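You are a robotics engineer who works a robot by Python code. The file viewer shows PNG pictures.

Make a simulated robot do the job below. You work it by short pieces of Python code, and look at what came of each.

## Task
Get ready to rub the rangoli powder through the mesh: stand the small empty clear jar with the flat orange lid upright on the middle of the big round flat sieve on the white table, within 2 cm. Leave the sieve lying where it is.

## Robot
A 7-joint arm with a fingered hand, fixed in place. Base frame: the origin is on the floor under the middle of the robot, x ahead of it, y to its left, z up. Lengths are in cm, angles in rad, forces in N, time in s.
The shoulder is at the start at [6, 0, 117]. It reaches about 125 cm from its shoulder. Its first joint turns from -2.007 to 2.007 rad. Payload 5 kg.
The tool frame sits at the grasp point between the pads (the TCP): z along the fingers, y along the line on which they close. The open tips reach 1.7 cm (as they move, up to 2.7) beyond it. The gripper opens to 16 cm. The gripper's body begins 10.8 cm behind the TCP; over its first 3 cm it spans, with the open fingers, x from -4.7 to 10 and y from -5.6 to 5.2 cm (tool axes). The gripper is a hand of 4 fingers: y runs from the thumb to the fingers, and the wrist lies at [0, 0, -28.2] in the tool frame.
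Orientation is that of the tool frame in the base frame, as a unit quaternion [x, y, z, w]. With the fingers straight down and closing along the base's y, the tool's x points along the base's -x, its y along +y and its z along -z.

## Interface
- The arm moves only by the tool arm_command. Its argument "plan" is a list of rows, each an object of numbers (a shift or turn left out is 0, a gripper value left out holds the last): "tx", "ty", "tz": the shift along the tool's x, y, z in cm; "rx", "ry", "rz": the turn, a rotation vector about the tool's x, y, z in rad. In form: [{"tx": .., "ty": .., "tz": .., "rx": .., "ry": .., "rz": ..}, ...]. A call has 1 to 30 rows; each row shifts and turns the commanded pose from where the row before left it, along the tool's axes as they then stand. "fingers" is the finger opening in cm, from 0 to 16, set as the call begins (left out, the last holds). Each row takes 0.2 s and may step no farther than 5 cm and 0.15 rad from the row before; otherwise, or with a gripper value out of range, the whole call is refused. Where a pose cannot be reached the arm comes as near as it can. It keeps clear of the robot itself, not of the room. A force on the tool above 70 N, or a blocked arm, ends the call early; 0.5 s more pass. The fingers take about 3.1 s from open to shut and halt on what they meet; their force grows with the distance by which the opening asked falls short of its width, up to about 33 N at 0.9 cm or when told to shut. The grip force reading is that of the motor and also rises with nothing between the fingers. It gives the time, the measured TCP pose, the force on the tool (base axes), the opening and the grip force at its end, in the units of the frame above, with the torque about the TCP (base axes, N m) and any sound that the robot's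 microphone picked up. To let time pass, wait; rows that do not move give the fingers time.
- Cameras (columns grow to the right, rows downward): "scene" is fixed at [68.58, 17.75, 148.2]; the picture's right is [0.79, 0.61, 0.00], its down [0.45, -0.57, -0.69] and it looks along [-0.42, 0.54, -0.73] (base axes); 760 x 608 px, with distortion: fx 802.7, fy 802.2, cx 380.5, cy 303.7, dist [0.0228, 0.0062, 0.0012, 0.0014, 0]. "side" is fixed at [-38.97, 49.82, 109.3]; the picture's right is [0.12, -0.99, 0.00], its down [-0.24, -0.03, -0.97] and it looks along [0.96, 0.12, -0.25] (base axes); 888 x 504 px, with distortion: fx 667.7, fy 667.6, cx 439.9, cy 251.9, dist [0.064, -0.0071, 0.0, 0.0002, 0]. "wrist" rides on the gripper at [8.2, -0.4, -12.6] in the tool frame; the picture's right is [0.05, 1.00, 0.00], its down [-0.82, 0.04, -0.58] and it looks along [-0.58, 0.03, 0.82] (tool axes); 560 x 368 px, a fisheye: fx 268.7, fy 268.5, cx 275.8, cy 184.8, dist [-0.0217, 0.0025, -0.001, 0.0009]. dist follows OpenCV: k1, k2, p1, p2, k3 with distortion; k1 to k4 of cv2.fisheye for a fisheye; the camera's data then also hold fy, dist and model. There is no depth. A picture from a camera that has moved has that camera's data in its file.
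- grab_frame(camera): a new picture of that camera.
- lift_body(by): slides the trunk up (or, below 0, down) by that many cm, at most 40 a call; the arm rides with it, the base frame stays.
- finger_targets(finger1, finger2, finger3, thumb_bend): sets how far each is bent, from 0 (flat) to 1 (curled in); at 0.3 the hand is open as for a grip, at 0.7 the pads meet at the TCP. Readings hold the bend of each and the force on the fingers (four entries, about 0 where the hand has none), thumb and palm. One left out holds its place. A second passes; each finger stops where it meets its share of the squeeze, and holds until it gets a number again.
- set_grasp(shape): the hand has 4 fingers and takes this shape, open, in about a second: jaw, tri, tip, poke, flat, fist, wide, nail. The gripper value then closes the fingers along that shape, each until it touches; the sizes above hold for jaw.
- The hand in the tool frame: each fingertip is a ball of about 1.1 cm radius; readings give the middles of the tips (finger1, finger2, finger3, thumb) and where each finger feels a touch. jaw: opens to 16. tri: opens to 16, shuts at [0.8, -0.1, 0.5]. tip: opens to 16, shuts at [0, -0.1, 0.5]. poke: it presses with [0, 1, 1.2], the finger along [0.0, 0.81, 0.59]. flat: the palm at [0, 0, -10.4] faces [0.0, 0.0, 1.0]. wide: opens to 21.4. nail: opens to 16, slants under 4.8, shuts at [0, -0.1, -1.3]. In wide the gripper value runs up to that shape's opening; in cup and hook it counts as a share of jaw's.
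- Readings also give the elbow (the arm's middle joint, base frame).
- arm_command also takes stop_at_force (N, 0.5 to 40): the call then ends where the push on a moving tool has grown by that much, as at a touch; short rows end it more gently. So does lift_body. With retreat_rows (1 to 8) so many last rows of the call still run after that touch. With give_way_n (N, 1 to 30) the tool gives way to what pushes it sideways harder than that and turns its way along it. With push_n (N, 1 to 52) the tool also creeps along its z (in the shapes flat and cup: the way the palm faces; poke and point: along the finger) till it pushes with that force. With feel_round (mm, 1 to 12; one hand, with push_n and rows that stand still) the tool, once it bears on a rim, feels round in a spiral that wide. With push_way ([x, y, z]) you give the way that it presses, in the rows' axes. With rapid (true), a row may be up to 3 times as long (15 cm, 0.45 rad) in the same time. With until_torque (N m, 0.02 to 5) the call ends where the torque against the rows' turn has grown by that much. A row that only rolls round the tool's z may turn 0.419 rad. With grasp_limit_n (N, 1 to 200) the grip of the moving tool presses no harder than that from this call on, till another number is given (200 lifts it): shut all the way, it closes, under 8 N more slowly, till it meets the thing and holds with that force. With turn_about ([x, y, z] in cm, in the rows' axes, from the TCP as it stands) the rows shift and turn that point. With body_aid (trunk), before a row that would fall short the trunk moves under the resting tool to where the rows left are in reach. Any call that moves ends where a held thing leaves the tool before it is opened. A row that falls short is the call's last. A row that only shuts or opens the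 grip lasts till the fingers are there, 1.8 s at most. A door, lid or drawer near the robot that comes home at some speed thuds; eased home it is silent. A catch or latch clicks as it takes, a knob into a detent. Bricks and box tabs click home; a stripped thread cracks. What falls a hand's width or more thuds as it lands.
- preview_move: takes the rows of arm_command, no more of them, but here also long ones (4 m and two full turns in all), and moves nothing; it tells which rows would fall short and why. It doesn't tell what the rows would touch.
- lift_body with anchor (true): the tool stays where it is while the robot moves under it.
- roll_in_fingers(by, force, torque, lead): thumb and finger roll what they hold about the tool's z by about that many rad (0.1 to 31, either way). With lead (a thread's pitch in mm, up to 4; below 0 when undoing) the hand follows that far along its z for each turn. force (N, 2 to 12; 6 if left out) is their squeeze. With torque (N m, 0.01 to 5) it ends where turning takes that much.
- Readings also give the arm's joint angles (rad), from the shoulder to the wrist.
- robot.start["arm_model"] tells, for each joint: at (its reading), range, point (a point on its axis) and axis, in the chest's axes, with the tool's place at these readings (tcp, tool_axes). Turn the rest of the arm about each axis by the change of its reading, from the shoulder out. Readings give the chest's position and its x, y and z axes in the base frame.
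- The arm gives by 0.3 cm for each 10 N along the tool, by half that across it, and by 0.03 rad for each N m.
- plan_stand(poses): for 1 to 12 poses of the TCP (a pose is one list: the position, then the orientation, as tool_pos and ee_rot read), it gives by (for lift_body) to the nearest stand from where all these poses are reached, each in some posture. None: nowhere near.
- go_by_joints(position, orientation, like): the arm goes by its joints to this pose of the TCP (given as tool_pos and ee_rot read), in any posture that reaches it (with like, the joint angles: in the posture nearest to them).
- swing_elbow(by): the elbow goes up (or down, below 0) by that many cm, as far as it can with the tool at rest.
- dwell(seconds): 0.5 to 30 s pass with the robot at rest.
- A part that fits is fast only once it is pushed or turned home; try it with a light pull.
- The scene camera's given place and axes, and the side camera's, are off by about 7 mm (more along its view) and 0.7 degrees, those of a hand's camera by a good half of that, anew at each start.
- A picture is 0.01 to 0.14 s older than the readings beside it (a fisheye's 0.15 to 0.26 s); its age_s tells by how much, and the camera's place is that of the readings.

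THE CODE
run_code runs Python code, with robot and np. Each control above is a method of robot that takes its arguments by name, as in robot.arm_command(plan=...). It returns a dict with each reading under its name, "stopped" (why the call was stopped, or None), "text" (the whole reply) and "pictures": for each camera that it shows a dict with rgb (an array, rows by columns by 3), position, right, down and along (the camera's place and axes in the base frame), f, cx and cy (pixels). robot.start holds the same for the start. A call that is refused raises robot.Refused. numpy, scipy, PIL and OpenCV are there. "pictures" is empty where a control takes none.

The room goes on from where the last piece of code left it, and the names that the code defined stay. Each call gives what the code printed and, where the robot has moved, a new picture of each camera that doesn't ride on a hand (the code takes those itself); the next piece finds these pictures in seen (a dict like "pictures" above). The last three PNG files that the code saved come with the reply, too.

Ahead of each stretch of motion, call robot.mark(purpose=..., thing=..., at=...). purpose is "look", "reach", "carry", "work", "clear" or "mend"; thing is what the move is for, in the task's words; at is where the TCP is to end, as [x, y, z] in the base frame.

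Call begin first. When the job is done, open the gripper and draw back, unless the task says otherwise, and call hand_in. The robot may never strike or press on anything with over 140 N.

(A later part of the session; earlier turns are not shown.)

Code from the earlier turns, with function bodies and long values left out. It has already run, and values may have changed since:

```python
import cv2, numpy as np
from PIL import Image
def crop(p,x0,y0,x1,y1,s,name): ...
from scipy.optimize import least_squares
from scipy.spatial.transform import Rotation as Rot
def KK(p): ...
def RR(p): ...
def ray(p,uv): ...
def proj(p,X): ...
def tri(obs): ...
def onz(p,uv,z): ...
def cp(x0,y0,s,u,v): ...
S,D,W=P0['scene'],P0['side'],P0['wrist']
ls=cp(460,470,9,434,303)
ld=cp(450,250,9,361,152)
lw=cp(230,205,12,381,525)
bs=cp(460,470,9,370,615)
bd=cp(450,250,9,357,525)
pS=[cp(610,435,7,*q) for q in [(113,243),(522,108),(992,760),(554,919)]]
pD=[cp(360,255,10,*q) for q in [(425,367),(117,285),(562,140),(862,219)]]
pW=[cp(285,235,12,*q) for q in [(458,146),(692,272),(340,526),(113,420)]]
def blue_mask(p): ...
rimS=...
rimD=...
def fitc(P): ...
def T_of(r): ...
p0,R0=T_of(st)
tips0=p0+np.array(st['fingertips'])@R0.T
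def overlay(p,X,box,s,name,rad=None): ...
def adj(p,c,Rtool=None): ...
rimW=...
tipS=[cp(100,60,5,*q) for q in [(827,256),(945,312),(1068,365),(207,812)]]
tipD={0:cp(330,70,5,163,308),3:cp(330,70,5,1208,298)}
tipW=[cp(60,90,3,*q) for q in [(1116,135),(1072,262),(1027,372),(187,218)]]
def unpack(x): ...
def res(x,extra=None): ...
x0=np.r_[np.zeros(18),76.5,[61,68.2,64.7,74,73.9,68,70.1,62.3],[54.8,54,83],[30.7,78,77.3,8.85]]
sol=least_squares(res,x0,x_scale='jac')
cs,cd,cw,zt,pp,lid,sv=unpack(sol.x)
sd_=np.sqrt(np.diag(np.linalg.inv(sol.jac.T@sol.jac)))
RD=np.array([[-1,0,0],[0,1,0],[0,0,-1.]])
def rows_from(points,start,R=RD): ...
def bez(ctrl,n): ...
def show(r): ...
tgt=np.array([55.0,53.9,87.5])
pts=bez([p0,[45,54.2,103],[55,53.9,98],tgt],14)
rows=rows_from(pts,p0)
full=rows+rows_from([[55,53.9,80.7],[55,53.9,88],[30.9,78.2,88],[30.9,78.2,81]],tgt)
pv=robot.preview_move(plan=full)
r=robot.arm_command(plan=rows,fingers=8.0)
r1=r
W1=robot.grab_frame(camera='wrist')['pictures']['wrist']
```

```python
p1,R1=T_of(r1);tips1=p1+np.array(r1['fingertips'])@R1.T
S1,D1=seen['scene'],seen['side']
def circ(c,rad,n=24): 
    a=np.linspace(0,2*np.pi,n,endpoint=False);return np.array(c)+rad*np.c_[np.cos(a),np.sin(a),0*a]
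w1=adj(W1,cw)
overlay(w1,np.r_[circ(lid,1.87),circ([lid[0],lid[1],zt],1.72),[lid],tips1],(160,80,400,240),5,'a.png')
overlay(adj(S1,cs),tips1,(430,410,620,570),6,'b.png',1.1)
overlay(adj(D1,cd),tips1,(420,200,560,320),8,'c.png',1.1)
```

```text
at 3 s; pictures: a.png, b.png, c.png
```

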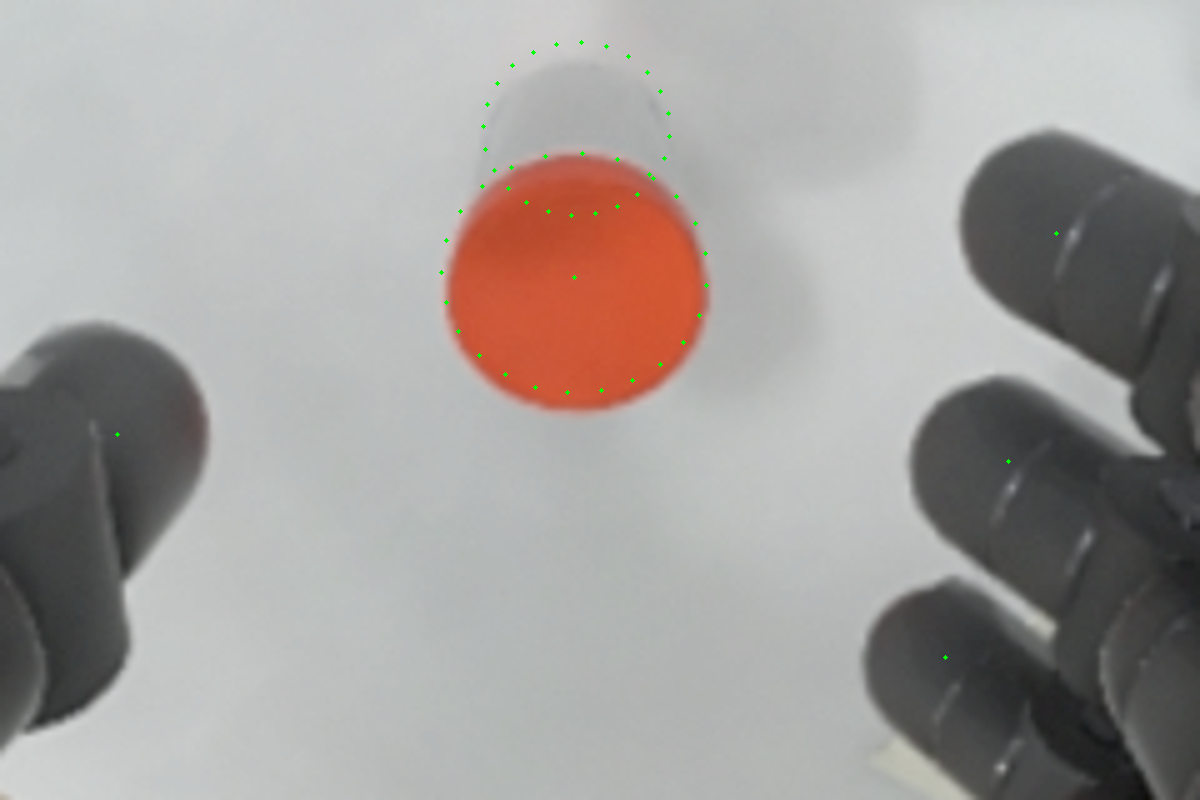

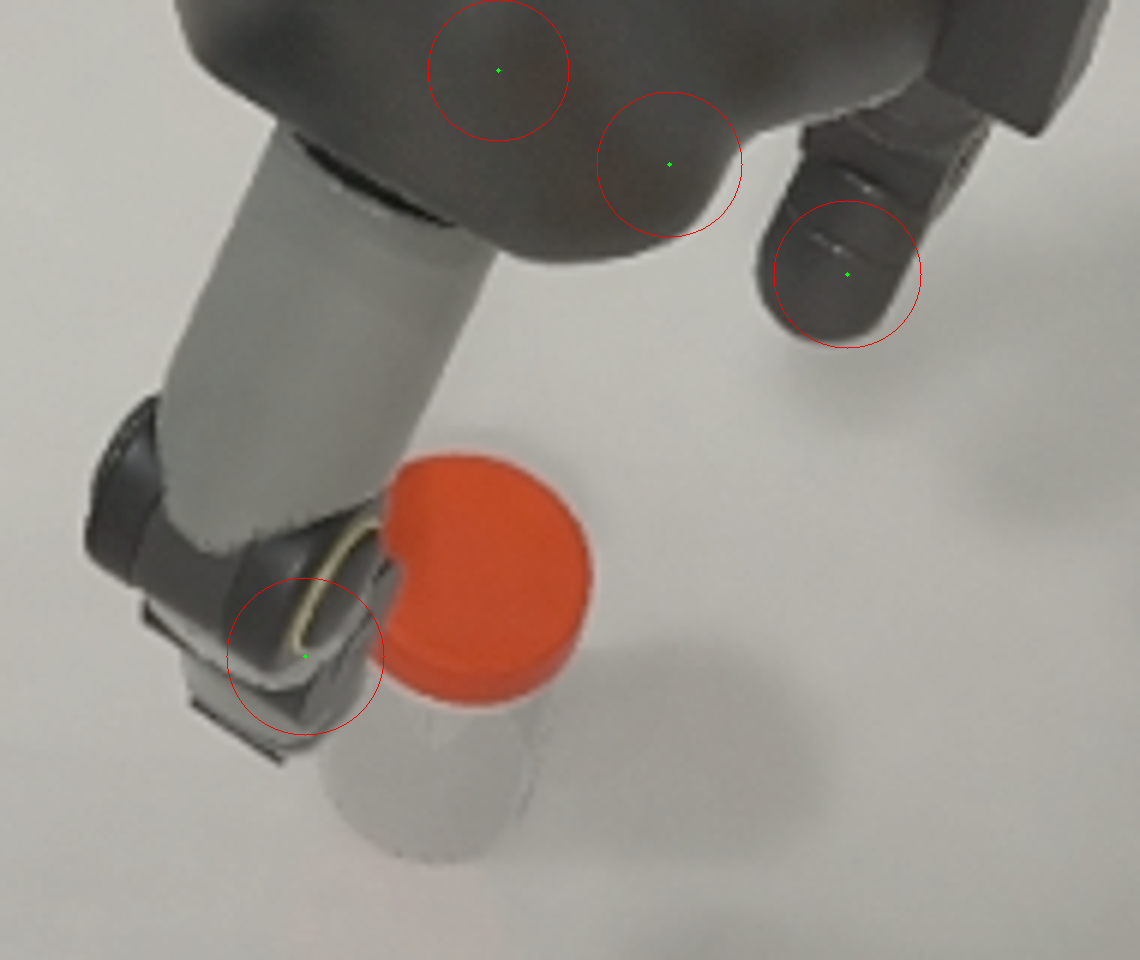

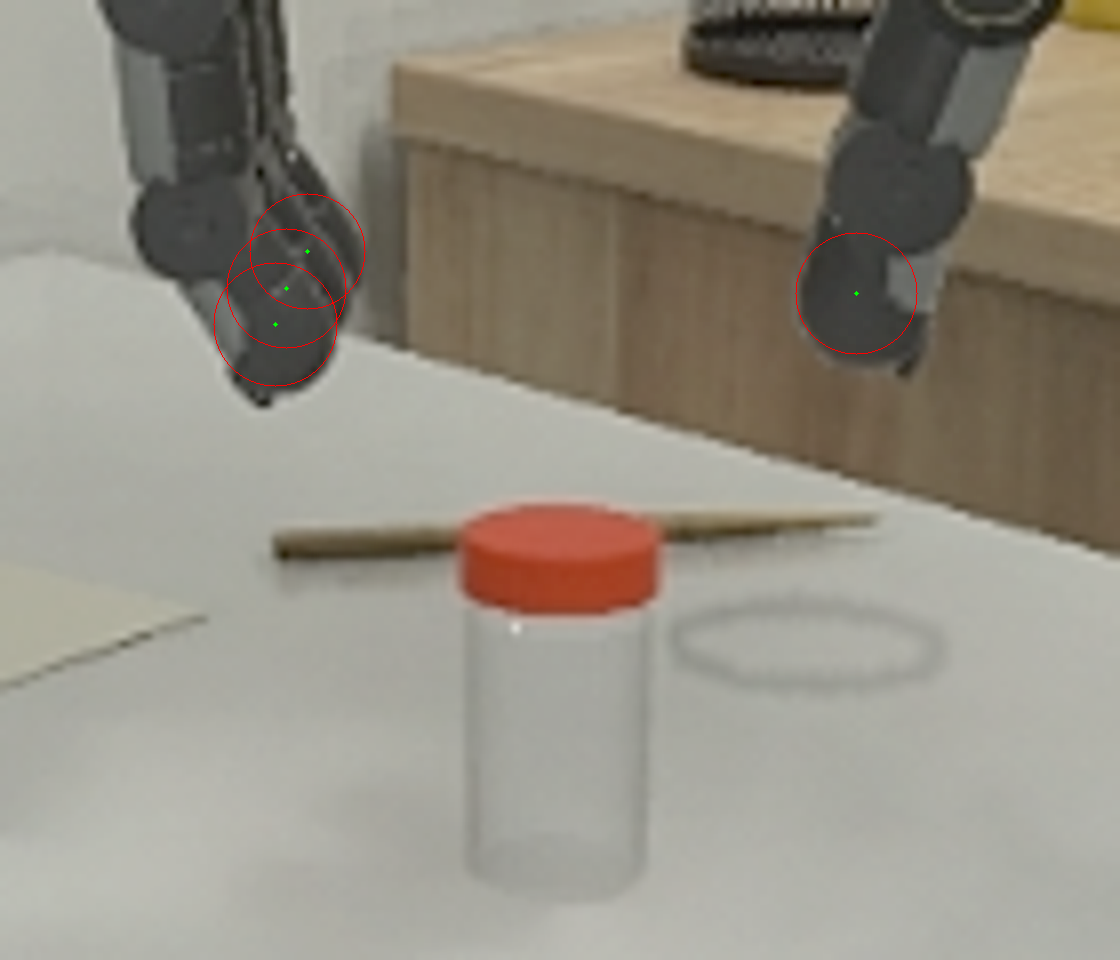

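```python
lw1=cp(160,80,5,577,293)
bw1=cp(160,80,5,578,146)
tipW1=[cp(160,80,5,*q) for q in [(1057,227),(997,463),(944,660),(108,428)]]
tipS1={2:cp(430,410,6,829,270)}
tipD1={0:cp(420,200,8,275,331),3:cp(420,200,8,860,303)}
def res2(x):
    r=list(res(x))
    cs,cd,cw,zt,pp,lid,sv=unpack(x)
    s,d,w=adj(S,cs),adj(D,cd),adj(W1,cw)
    r+=list(((proj(w,lid)-lw1)/.6).ravel())
    r+=list(((proj(w,[lid[0],lid[1],zt])-bw1)/1.5).ravel())
    r+=list(((proj(w,tips1)-tipW1)/2).ravel())
    for i,o in tipS1.items(): r+=list(((proj(s,tips1[i])-o)/1.).ravel())
    for i,o in tipD1.items(): r+=list(((proj(d,tips1[i])-o)/.8).ravel())
    return np.array(r)
sol=least_squares(res2,sol.x,x_scale='jac')
cs,cd,cw,zt,pp,lid,sv=unpack(sol.x)
sd_=np.sqrt(np.diag(np.linalg.inv(sol.jac.T@sol.jac)))
print(cs,cd,cw,sep='\n');print('zt',zt,sd_[18],'lid',lid,sd_[27:30],'sieve',sv,sd_[30:34],sol.cost,len(sol.fun))
```

```text
[ 0.24   0.028 -0.083 -0.003  0.003  0.009]
[ 0.168  0.052  0.026 -0.007  0.002 -0.002]
[-0.005 -0.045  0.517 -0.007  0.001 -0.003]
zt 75.86200600944747 0.11850551312384948 lid [55.367 53.961 82.377] [0.064 0.054 0.091] sieve [31.066 78.311 76.387  8.91 ] [0.092 0.121 0.132 0.035] 14.362690707492176 147
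at 3 s; pictures: none, as the robot has not moved
```

```python
g=np.array([55.35,54.0,80.5])
robot.mark(purpose='reach',thing='small clear jar with the orange lid',at=g.tolist())
pts=bez([tgt,[55.35,54.0,86],[55.35,54.0,84],g],6)
r=robot.arm_command(plan=rows_from(pts,tgt),fingers=6.0);show(r)
if r['stopped'] is None and np.linalg.norm(r['contact_force'])<3:
    r=robot.arm_command(plan=[{}],fingers=0.0,grasp_limit_n=8);show(r)
r2=r
W2=robot.grab_frame(camera='wrist')['pictures']['wrist']
Image.fromarray(W2['rgb']).resize((1120,736),Image.BICUBIC).save('w.png')
crop(robot.grab_frame(camera='side')['pictures']['side'],420,220,560,340,8,'b.png')
```

```text
{'stopped': None, 'time': 5.0, 'tool_pos': [55.33, 53.99, 80.49], 'ee_rot': [-0.001, 1.0, -0.001, -0.001], 'contact_force': [-0.1, 0.1, -0.9], 'torque': [-0.02, -0.02, -0.01], 'finger_gap': 5.82, 'grip_force': 0.0, 'shape': 'jaw', 'bend': [0.55, 0.55, 0.55, 0.56], 'finger forces': [0.0, 0.1, 0.1, 0.0, 0.0, 0.0], 'fingertips': [[2.97, 3.99, 0.7], [0.0, 3.97, 0.7], [-3.07, 4.0, 0.77], [0.0, -4.2, 0.41]], 'joint angles': [-0.735, 0.932, 0.138, 1.585, -0.187, 0.637, -0.604], 'elbow': [37.21, 28.85, 143.4], "joints allow a turn about the tool's z of": [4.538, -2.967]}
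{'stopped': None, 'time': 6.7, 'tool_pos': [55.34, 54.02, 80.46], 'ee_rot': [-0.001, 1.0, 0.0, -0.001], 'contact_force': [-0.2, -1.0, -1.1], 'mean force': [-0.12, 0.07, 0.11], 'torque': [0.04, 0.01, 0.0], 'finger_gap': 2.23, 'grip_force': 0.2, 'shape': 'jaw', 'bend': [0.67, 0.62, 0.67, 0.63], 'finger forces': [0.0, 0.9, 0.0, 0.0, 0.8, 0.0], 'fingertips': [[3.07, 1.55, 0.69], [0.02, 2.57, 0.61], [-3.08, 1.55, 0.8], [-0.01, -2.84, 0.43]], 'touch': [None, [-0.08, 1.61, 0.69], None, [-0.01, -1.65, 0.47]], 'joint angles': [-0.735, 0.932, 0.138, 1.585, -0.187, 0.637, -0.604], 'elbow': [37.53, 29.08, 143.43], "joints allow a turn about the tool's z of": [4.538, -2.967]}
at 7 s; pictures: scene, side, w.png, b.png
```

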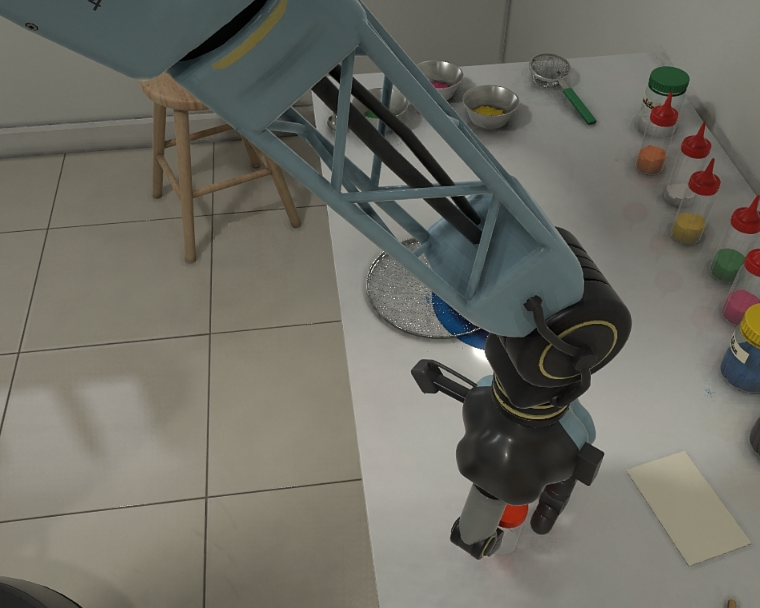

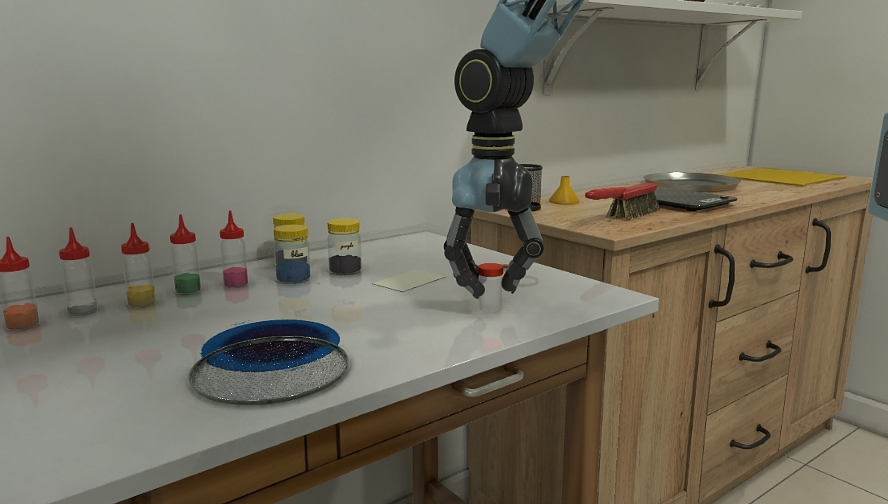

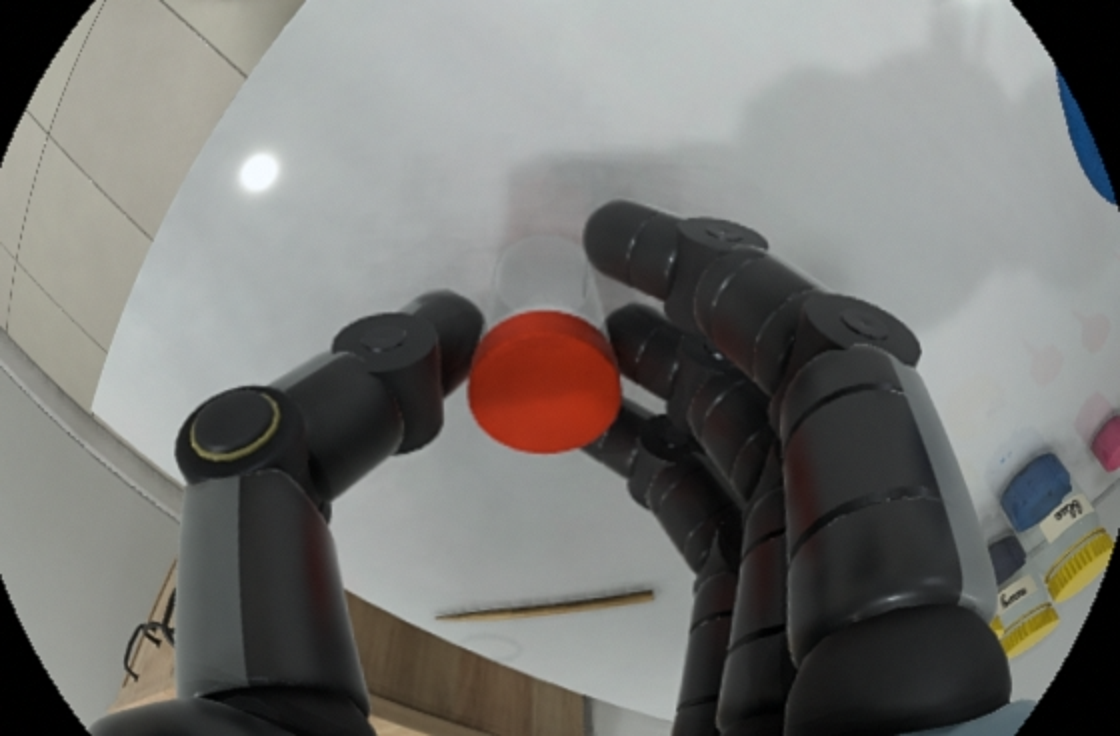

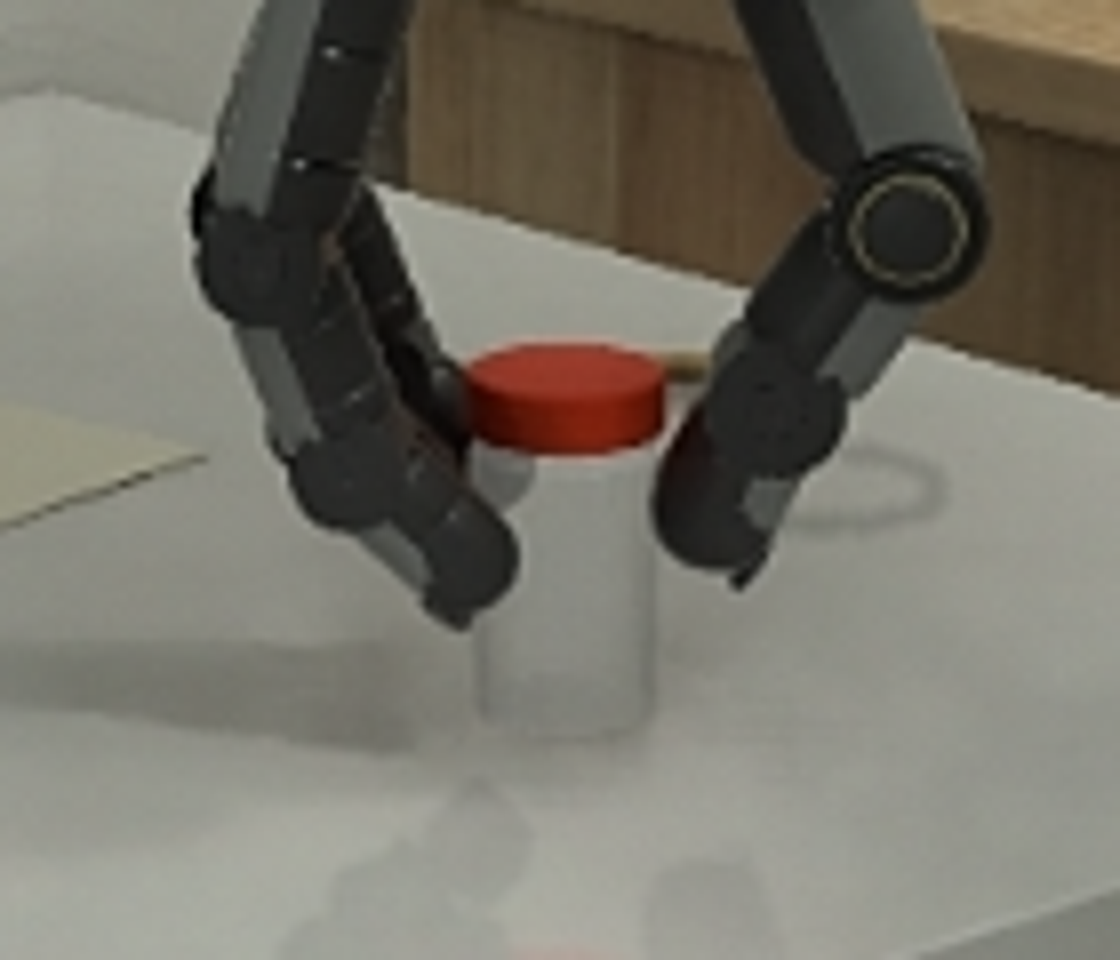

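```python
r=robot.dwell(seconds=0.5);show(r);r2=r
W2=robot.grab_frame(camera='wrist')['pictures']['wrist']
crop(W2,200,90,360,250,6,'w.png')
crop(robot.grab_frame(camera='side')['pictures']['side'],420,220,560,340,8,'b.png')
```

```text
{'stopped': None, 'time': 7.2, 'tool_pos': [55.34, 54.01, 80.45], 'ee_rot': [-0.001, 1.0, 0.0, -0.001], 'contact_force': [-0.9, -0.1, 0.6], 'mean force': [-0.31, -0.27, -0.38], 'torque': [-0.04, -0.01, 0.0], 'finger_gap': 1.84, 'grip_force': 6.8, 'shape': 'jaw', 'bend': [0.7, 0.62, 0.7, 0.62], 'finger forces': [0.0, 0.9, 0.0, 0.0, 0.8, 0.0], 'fingertips': [[3.01, 0.85, 0.7], [0.02, 2.57, 0.61], [-2.96, 0.92, 0.75], [-0.01, -2.84, 0.43]], 'touch': [None, [0.04, 1.58, 0.63], None, [-0.03, -1.65, 0.48]], 'joint angles': [-0.735, 0.932, 0.138, 1.585, -0.187, 0.637, -0.604], 'elbow': [37.53, 29.08, 143.43]}
at 7 s; pictures: scene, side, w.png, b.png
```

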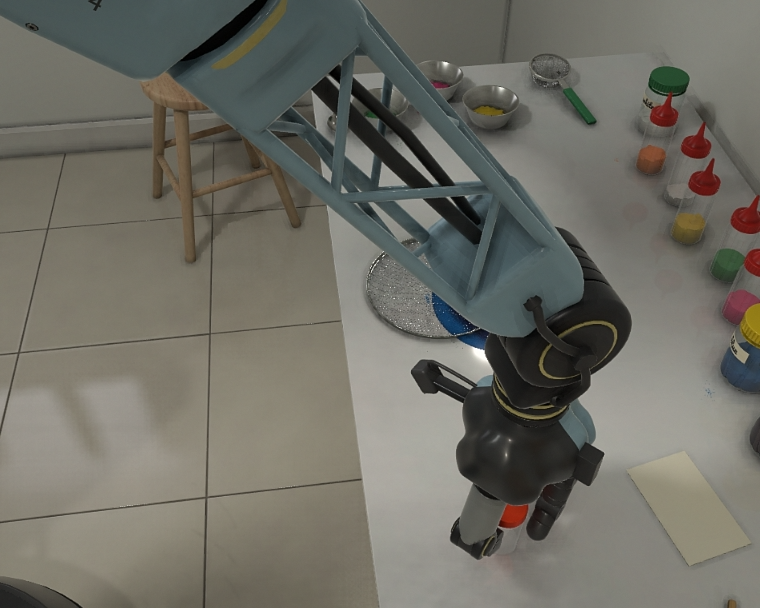

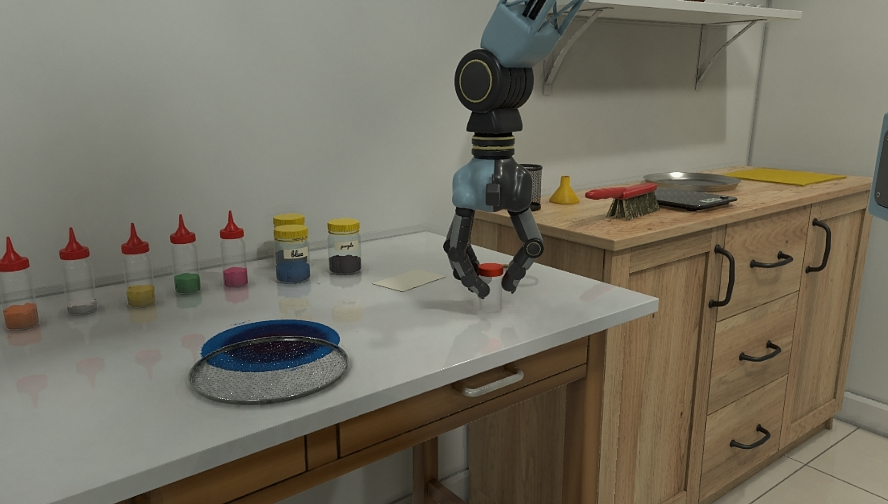

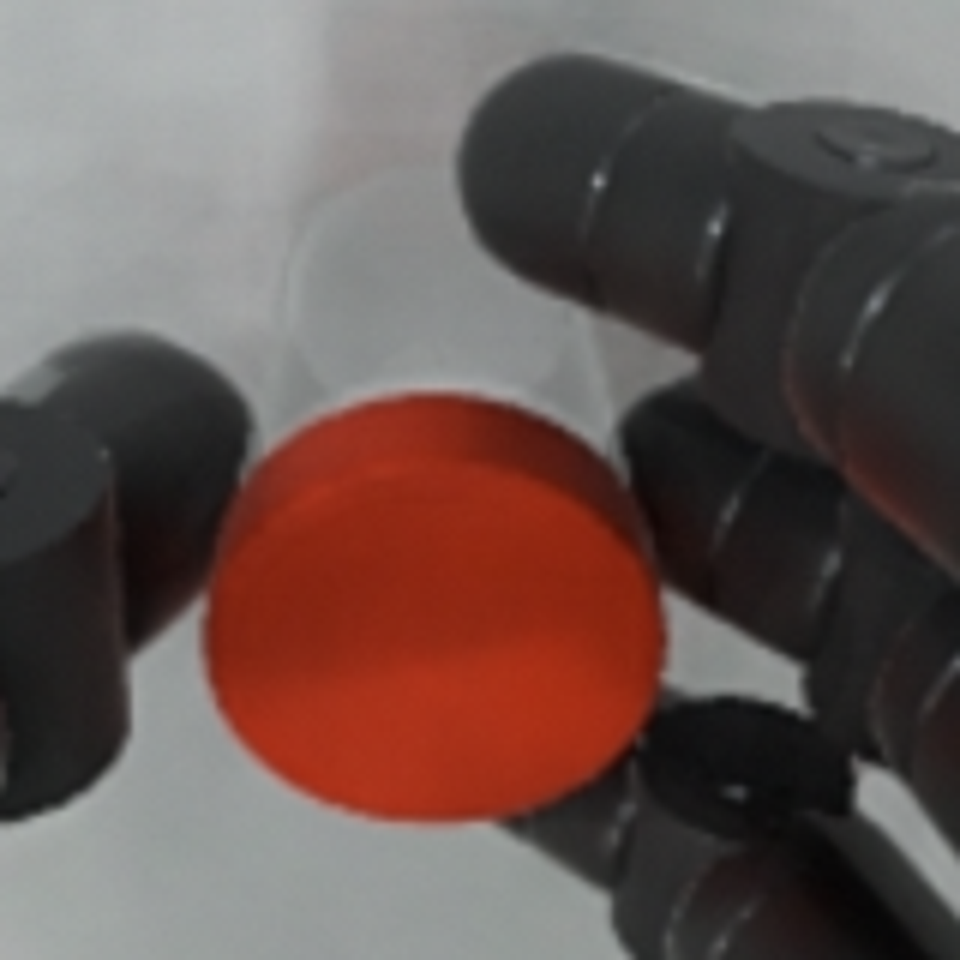

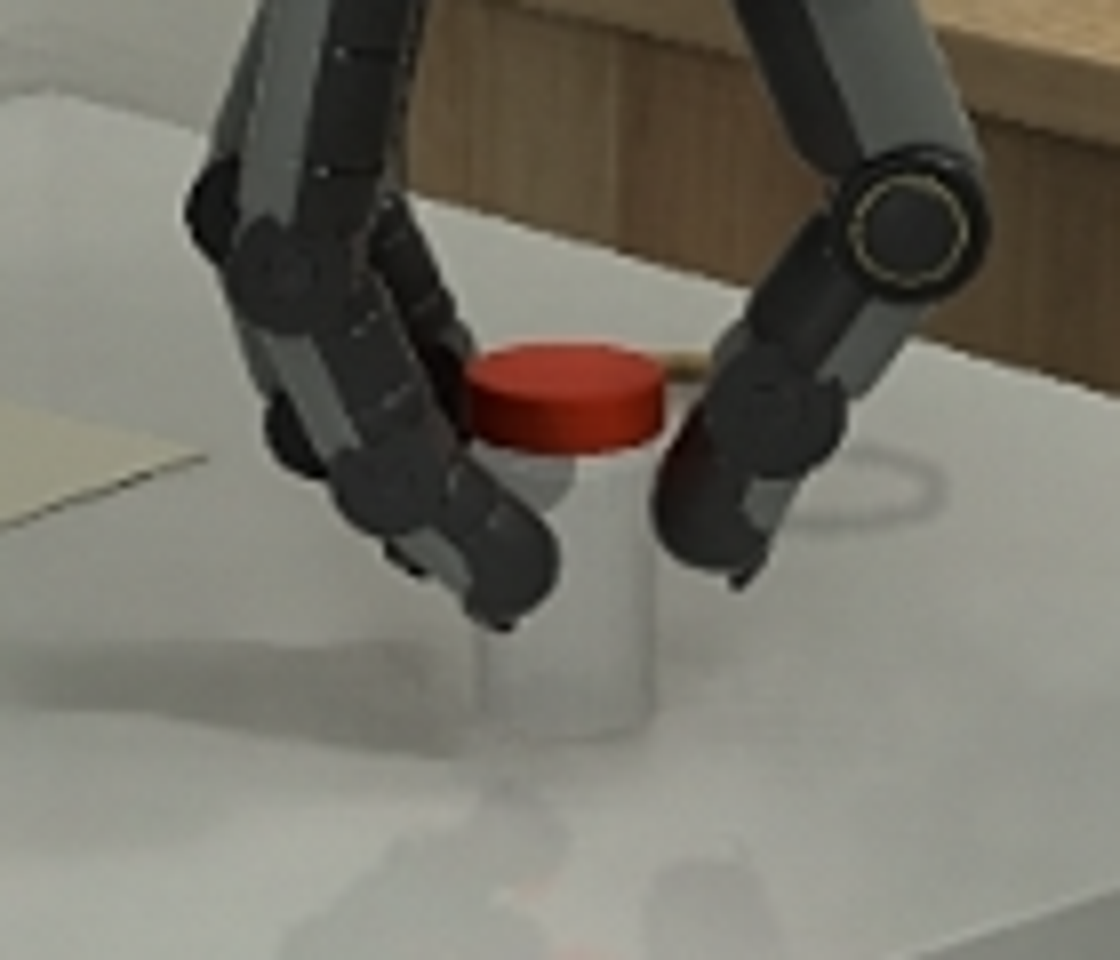

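```python
r=robot.grab_frame(camera='wrist');print(r['text']);show(r)
```

```text
taken
{'stopped': None, 'taken': ''}
at 7 s; pictures: none, as the robot has not moved
```

```python
r=robot.dwell(seconds=0.5);show(r);r2=r
```

```text
{'stopped': None, 'time': 7.7, 'tool_pos': [55.34, 54.02, 80.46], 'ee_rot': [-0.001, 1.0, 0.0, -0.001], 'contact_force': [-0.2, 0.7, 0.0], 'mean force': [0.08, -0.21, -0.09], 'torque': [0.03, 0.0, 0.01], 'finger_gap': 1.74, 'grip_force': 8.5, 'shape': 'jaw', 'bend': [0.71, 0.62, 0.71, 0.63], 'finger forces': [0.0, 4.7, 0.0, 0.0, 4.7, 0.0], 'fingertips': [[3.04, 0.73, 0.51], [0.02, 2.57, 0.61], [-3.04, 0.71, 0.57], [-0.02, -2.51, 0.23]], 'touch': [None, [0.03, 1.8, 0.7], None, [-0.01, -1.36, 0.38]], 'joint angles': [-0.735, 0.932, 0.138, 1.585, -0.187, 0.637, -0.604], 'elbow': [37.12, 28.8, 143.27]}
at 8 s; pictures: scene, side
```

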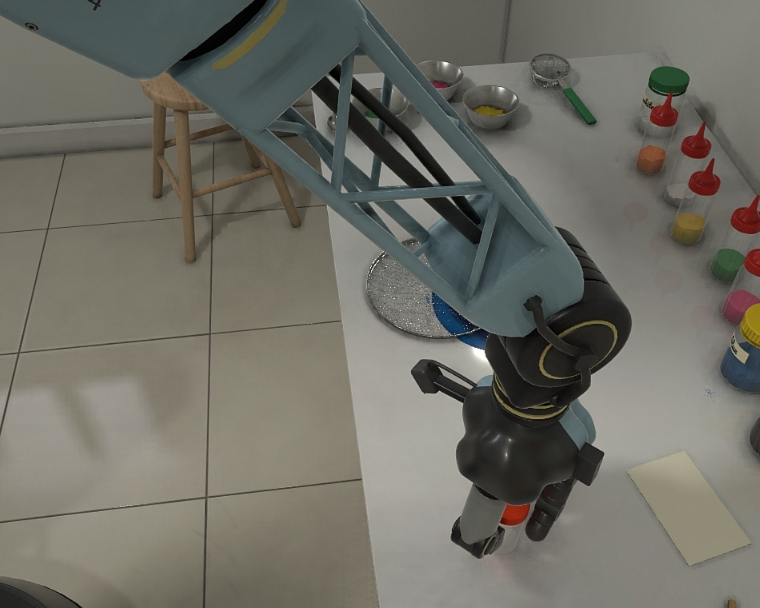

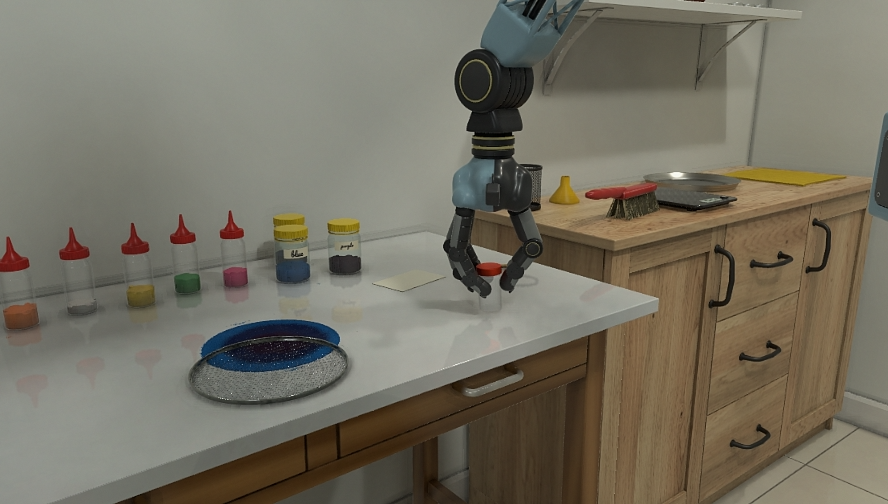

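```python
h=np.array([31.07,78.1,83.0])
robot.mark(purpose='carry',thing='small clear jar with the orange lid',at=[31.07,78.1,80.7])
pts=bez([g,g+[0,0,9],g+[-4,4,10],h+[4,-4,7.5],h+[0,0,6],h],18)
print(pts)
r=robot.arm_command(plan=rows_from(pts,g));show(r);r3=r
W3=robot.grab_frame(camera='wrist')['pictures']['wrist']
Image.fromarray(W3['rgb']).resize((1120,736),Image.BICUBIC).save('w.png')
D3=robot.grab_frame(camera='side')['pictures']['side'];S3=robot.grab_frame(camera='scene')['pictures']['scene']
crop(D3,170,260,370,420,6,'b.png');crop(S3,350,180,530,350,6,'a.png')
```

```text
[[55.335 54.015 81.323]
 [55.234 54.116 82.61 ]
 [54.879 54.469 84.278]
 [54.003 55.341 86.034]
 [52.526 56.808 87.451]
 [50.637 58.683 88.417]
 [48.499 60.804 89.034]
 [46.214 63.071 89.395]
 [43.858 65.408 89.551]
 [41.499 67.747 89.531]
 [39.202 70.024 89.344]
 [37.034 72.175 88.983]
 [35.062 74.132 88.421]
 [33.367 75.816 87.605]
 [32.073 77.101 86.462]
 [31.343 77.828 85.068]
 [31.105 78.065 83.822]
 [31.07  78.1   83.   ]]
{'stopped': None, 'time': 11.9, 'tool_pos': [31.13, 78.29, 83.12], 'ee_rot': [0.0, 1.0, -0.001, -0.001], 'contact_force': [0.1, 1.0, 1.1], 'torque': [-0.02, -0.02, -0.04], 'finger_gap': 1.74, 'grip_force': 7.9, 'shape': 'jaw', 'bend': [0.72, 0.62, 0.72, 0.63], 'finger forces': [0.0, 5.5, 0.1, 0.0, 5.5, 0.1], 'fingertips': [[2.99, 0.56, 0.52], [0.02, 2.57, 0.61], [-3.01, 0.58, 0.55], [0.0, -2.56, 0.4]], 'touch': [None, [0.0, 1.88, 0.68], None, [0.08, -1.35, 0.38]], 'joint angles': [-1.182, 1.037, 0.138, 1.276, -0.159, 0.841, -0.213], 'elbow': [22.76, 42.22, 138.76], "joints allow a turn about the tool's z of": [3.84, -3.316]}
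at 12 s; pictures: scene, side, w.png, b.png, a.png
```

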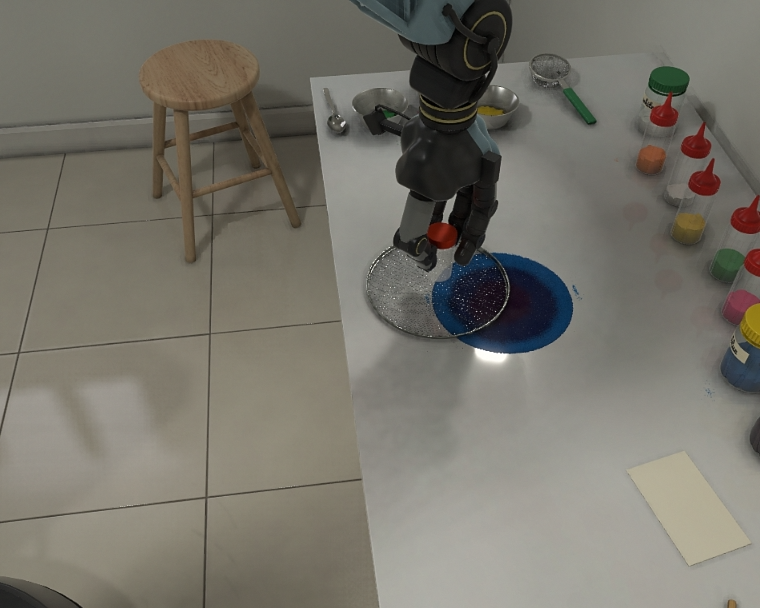

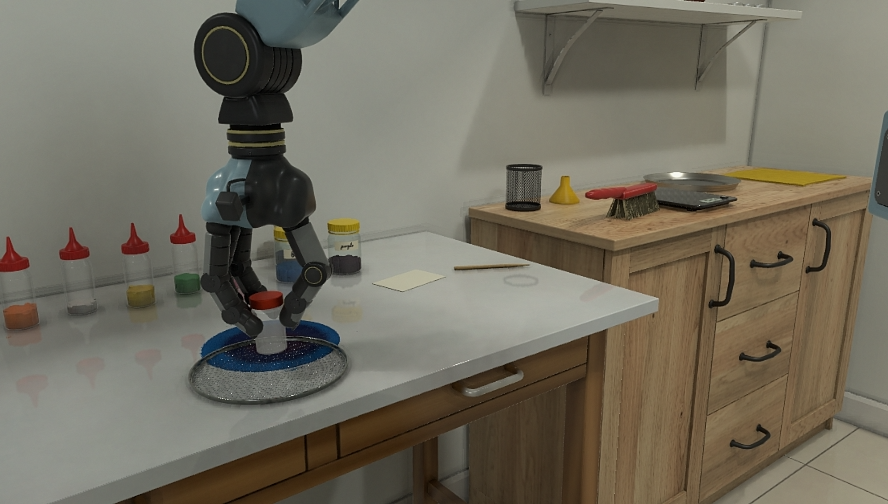

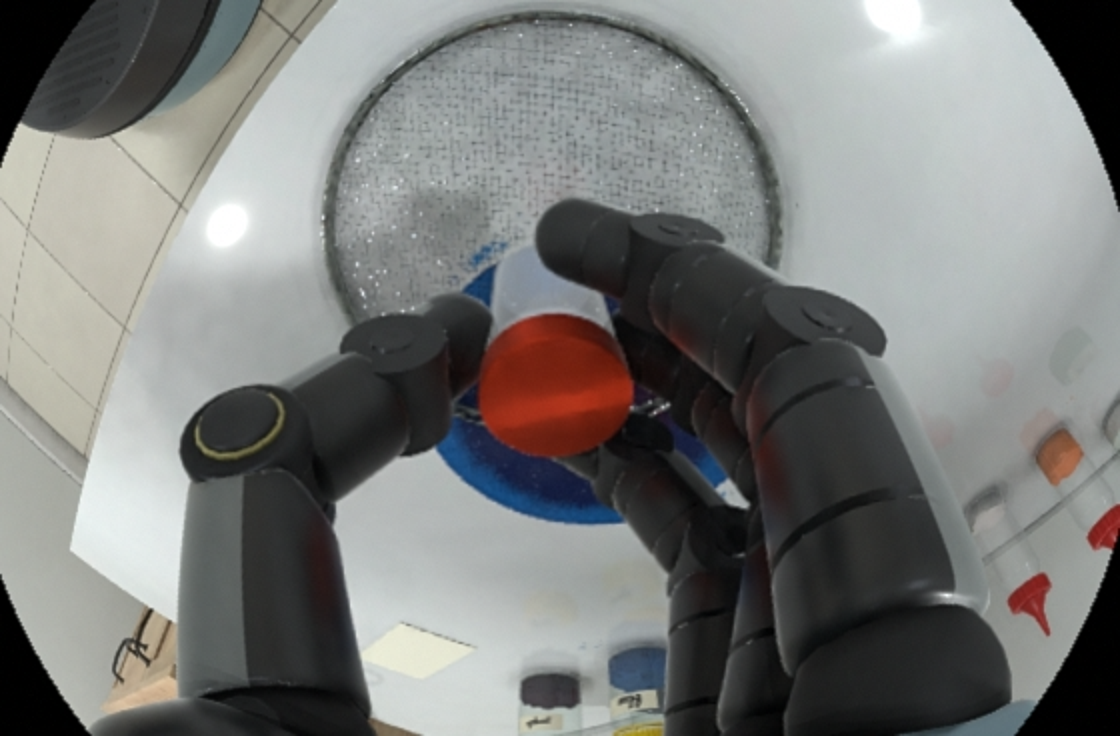

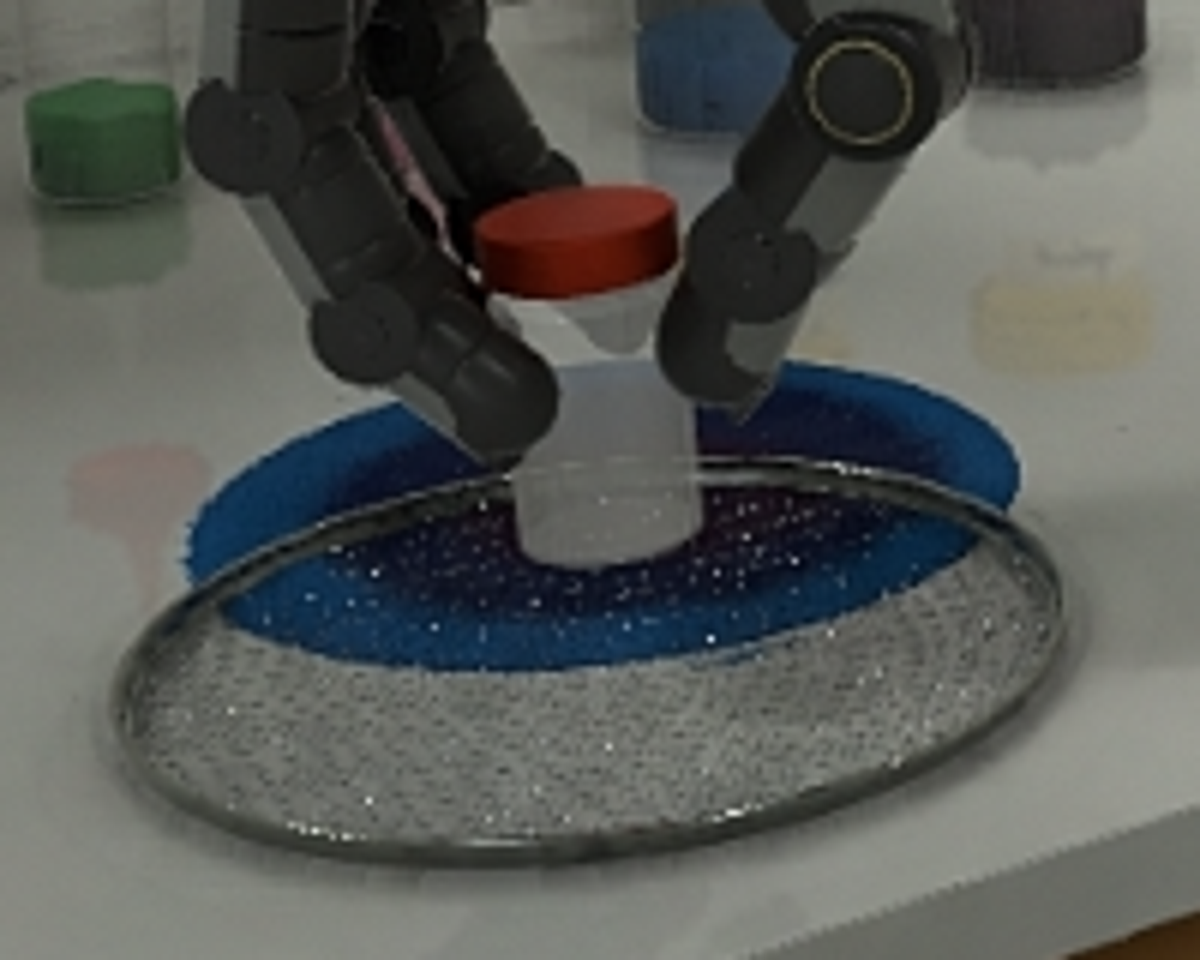

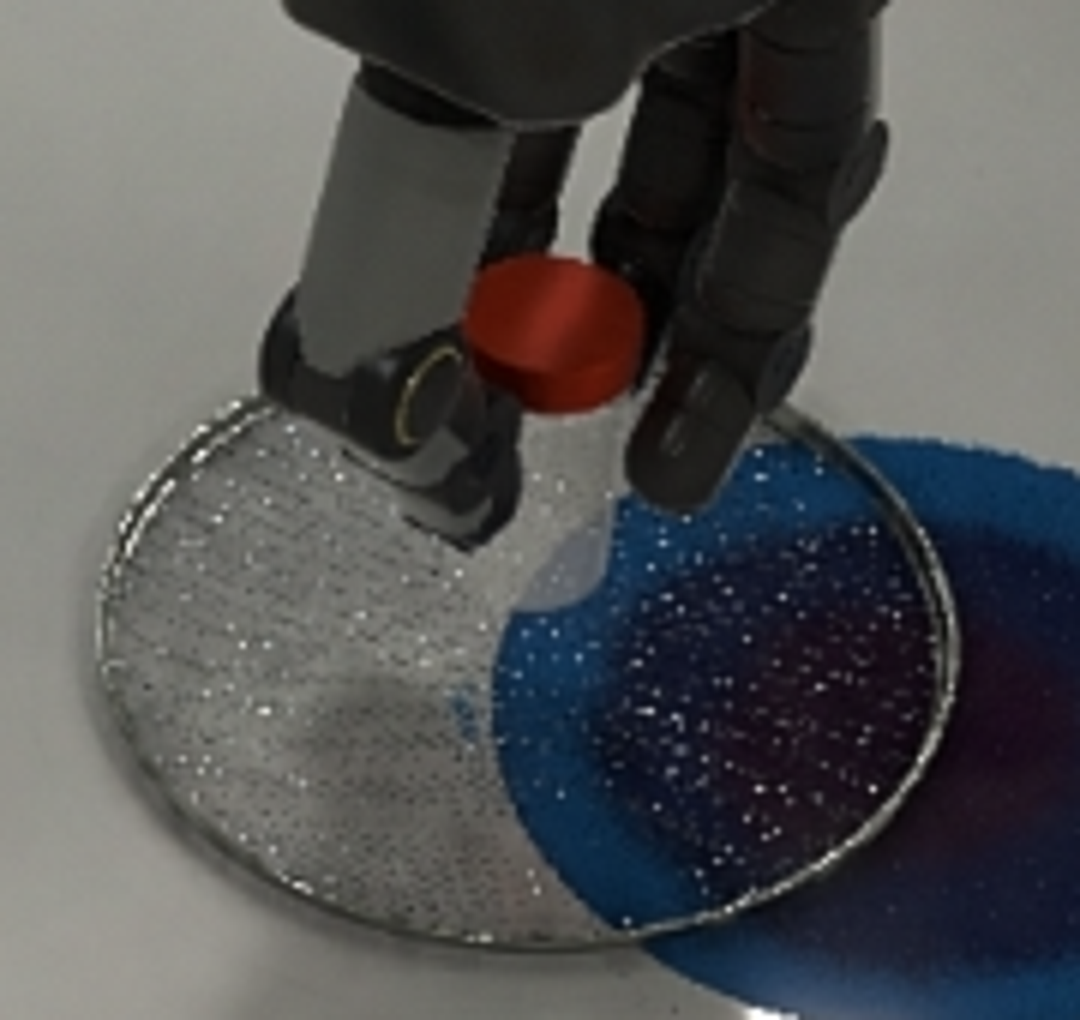

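```python
s3,d3,w3=adj(S3,cs),adj(D3,cd),adj(W3,cw)
top=tri([(s3,cp(350,180,6,555,314)),(d3,cp(170,260,6,577,217)),(w3,cp(0,0,2,556,396))])
bot=tri([(s3,cp(350,180,6,540,557)),(d3,cp(170,260,6,611,530))])
print(top,bot, top[0]-bot[0])
rimW3=[cp(0,0,2,*q) for q in [(350,312),(333,270),(327,220),(335,165),(360,110),(400,70),(460,34),(540,16),(620,27),(690,62),(740,112),(770,175),(777,230),(660,408)]]
for z in (76.0,76.4,76.8): print(z,fitc(onz(w3,rimW3,z)))
overlay(w3,np.r_[circ(sv[:3],sv[3],60),circ(top[0],1.87),circ(bot[0],1.72)],(140,0,420,250),4,'w.png')
overlay(d3,np.r_[circ(sv[:3],sv[3],60),circ(top[0],1.87),circ(bot[0],1.72)],(170,260,370,420),6,'b.png')
```

```text
(array([31.17, 78.4 , 84.89]), [0.06, 0.06, 0.07]) (array([31.33, 78.25, 78.4 ]), [0.05, 0.05]) [-0.16  0.15  6.49]
76.0 (array([31.31, 78.19,  9.11]), np.float64(0.06))
76.4 (array([31.14, 78.18,  8.92]), np.float64(0.06))
76.8 (array([30.97, 78.17,  8.73]), np.float64(0.05))
at 12 s; pictures: w.png, b.png
```

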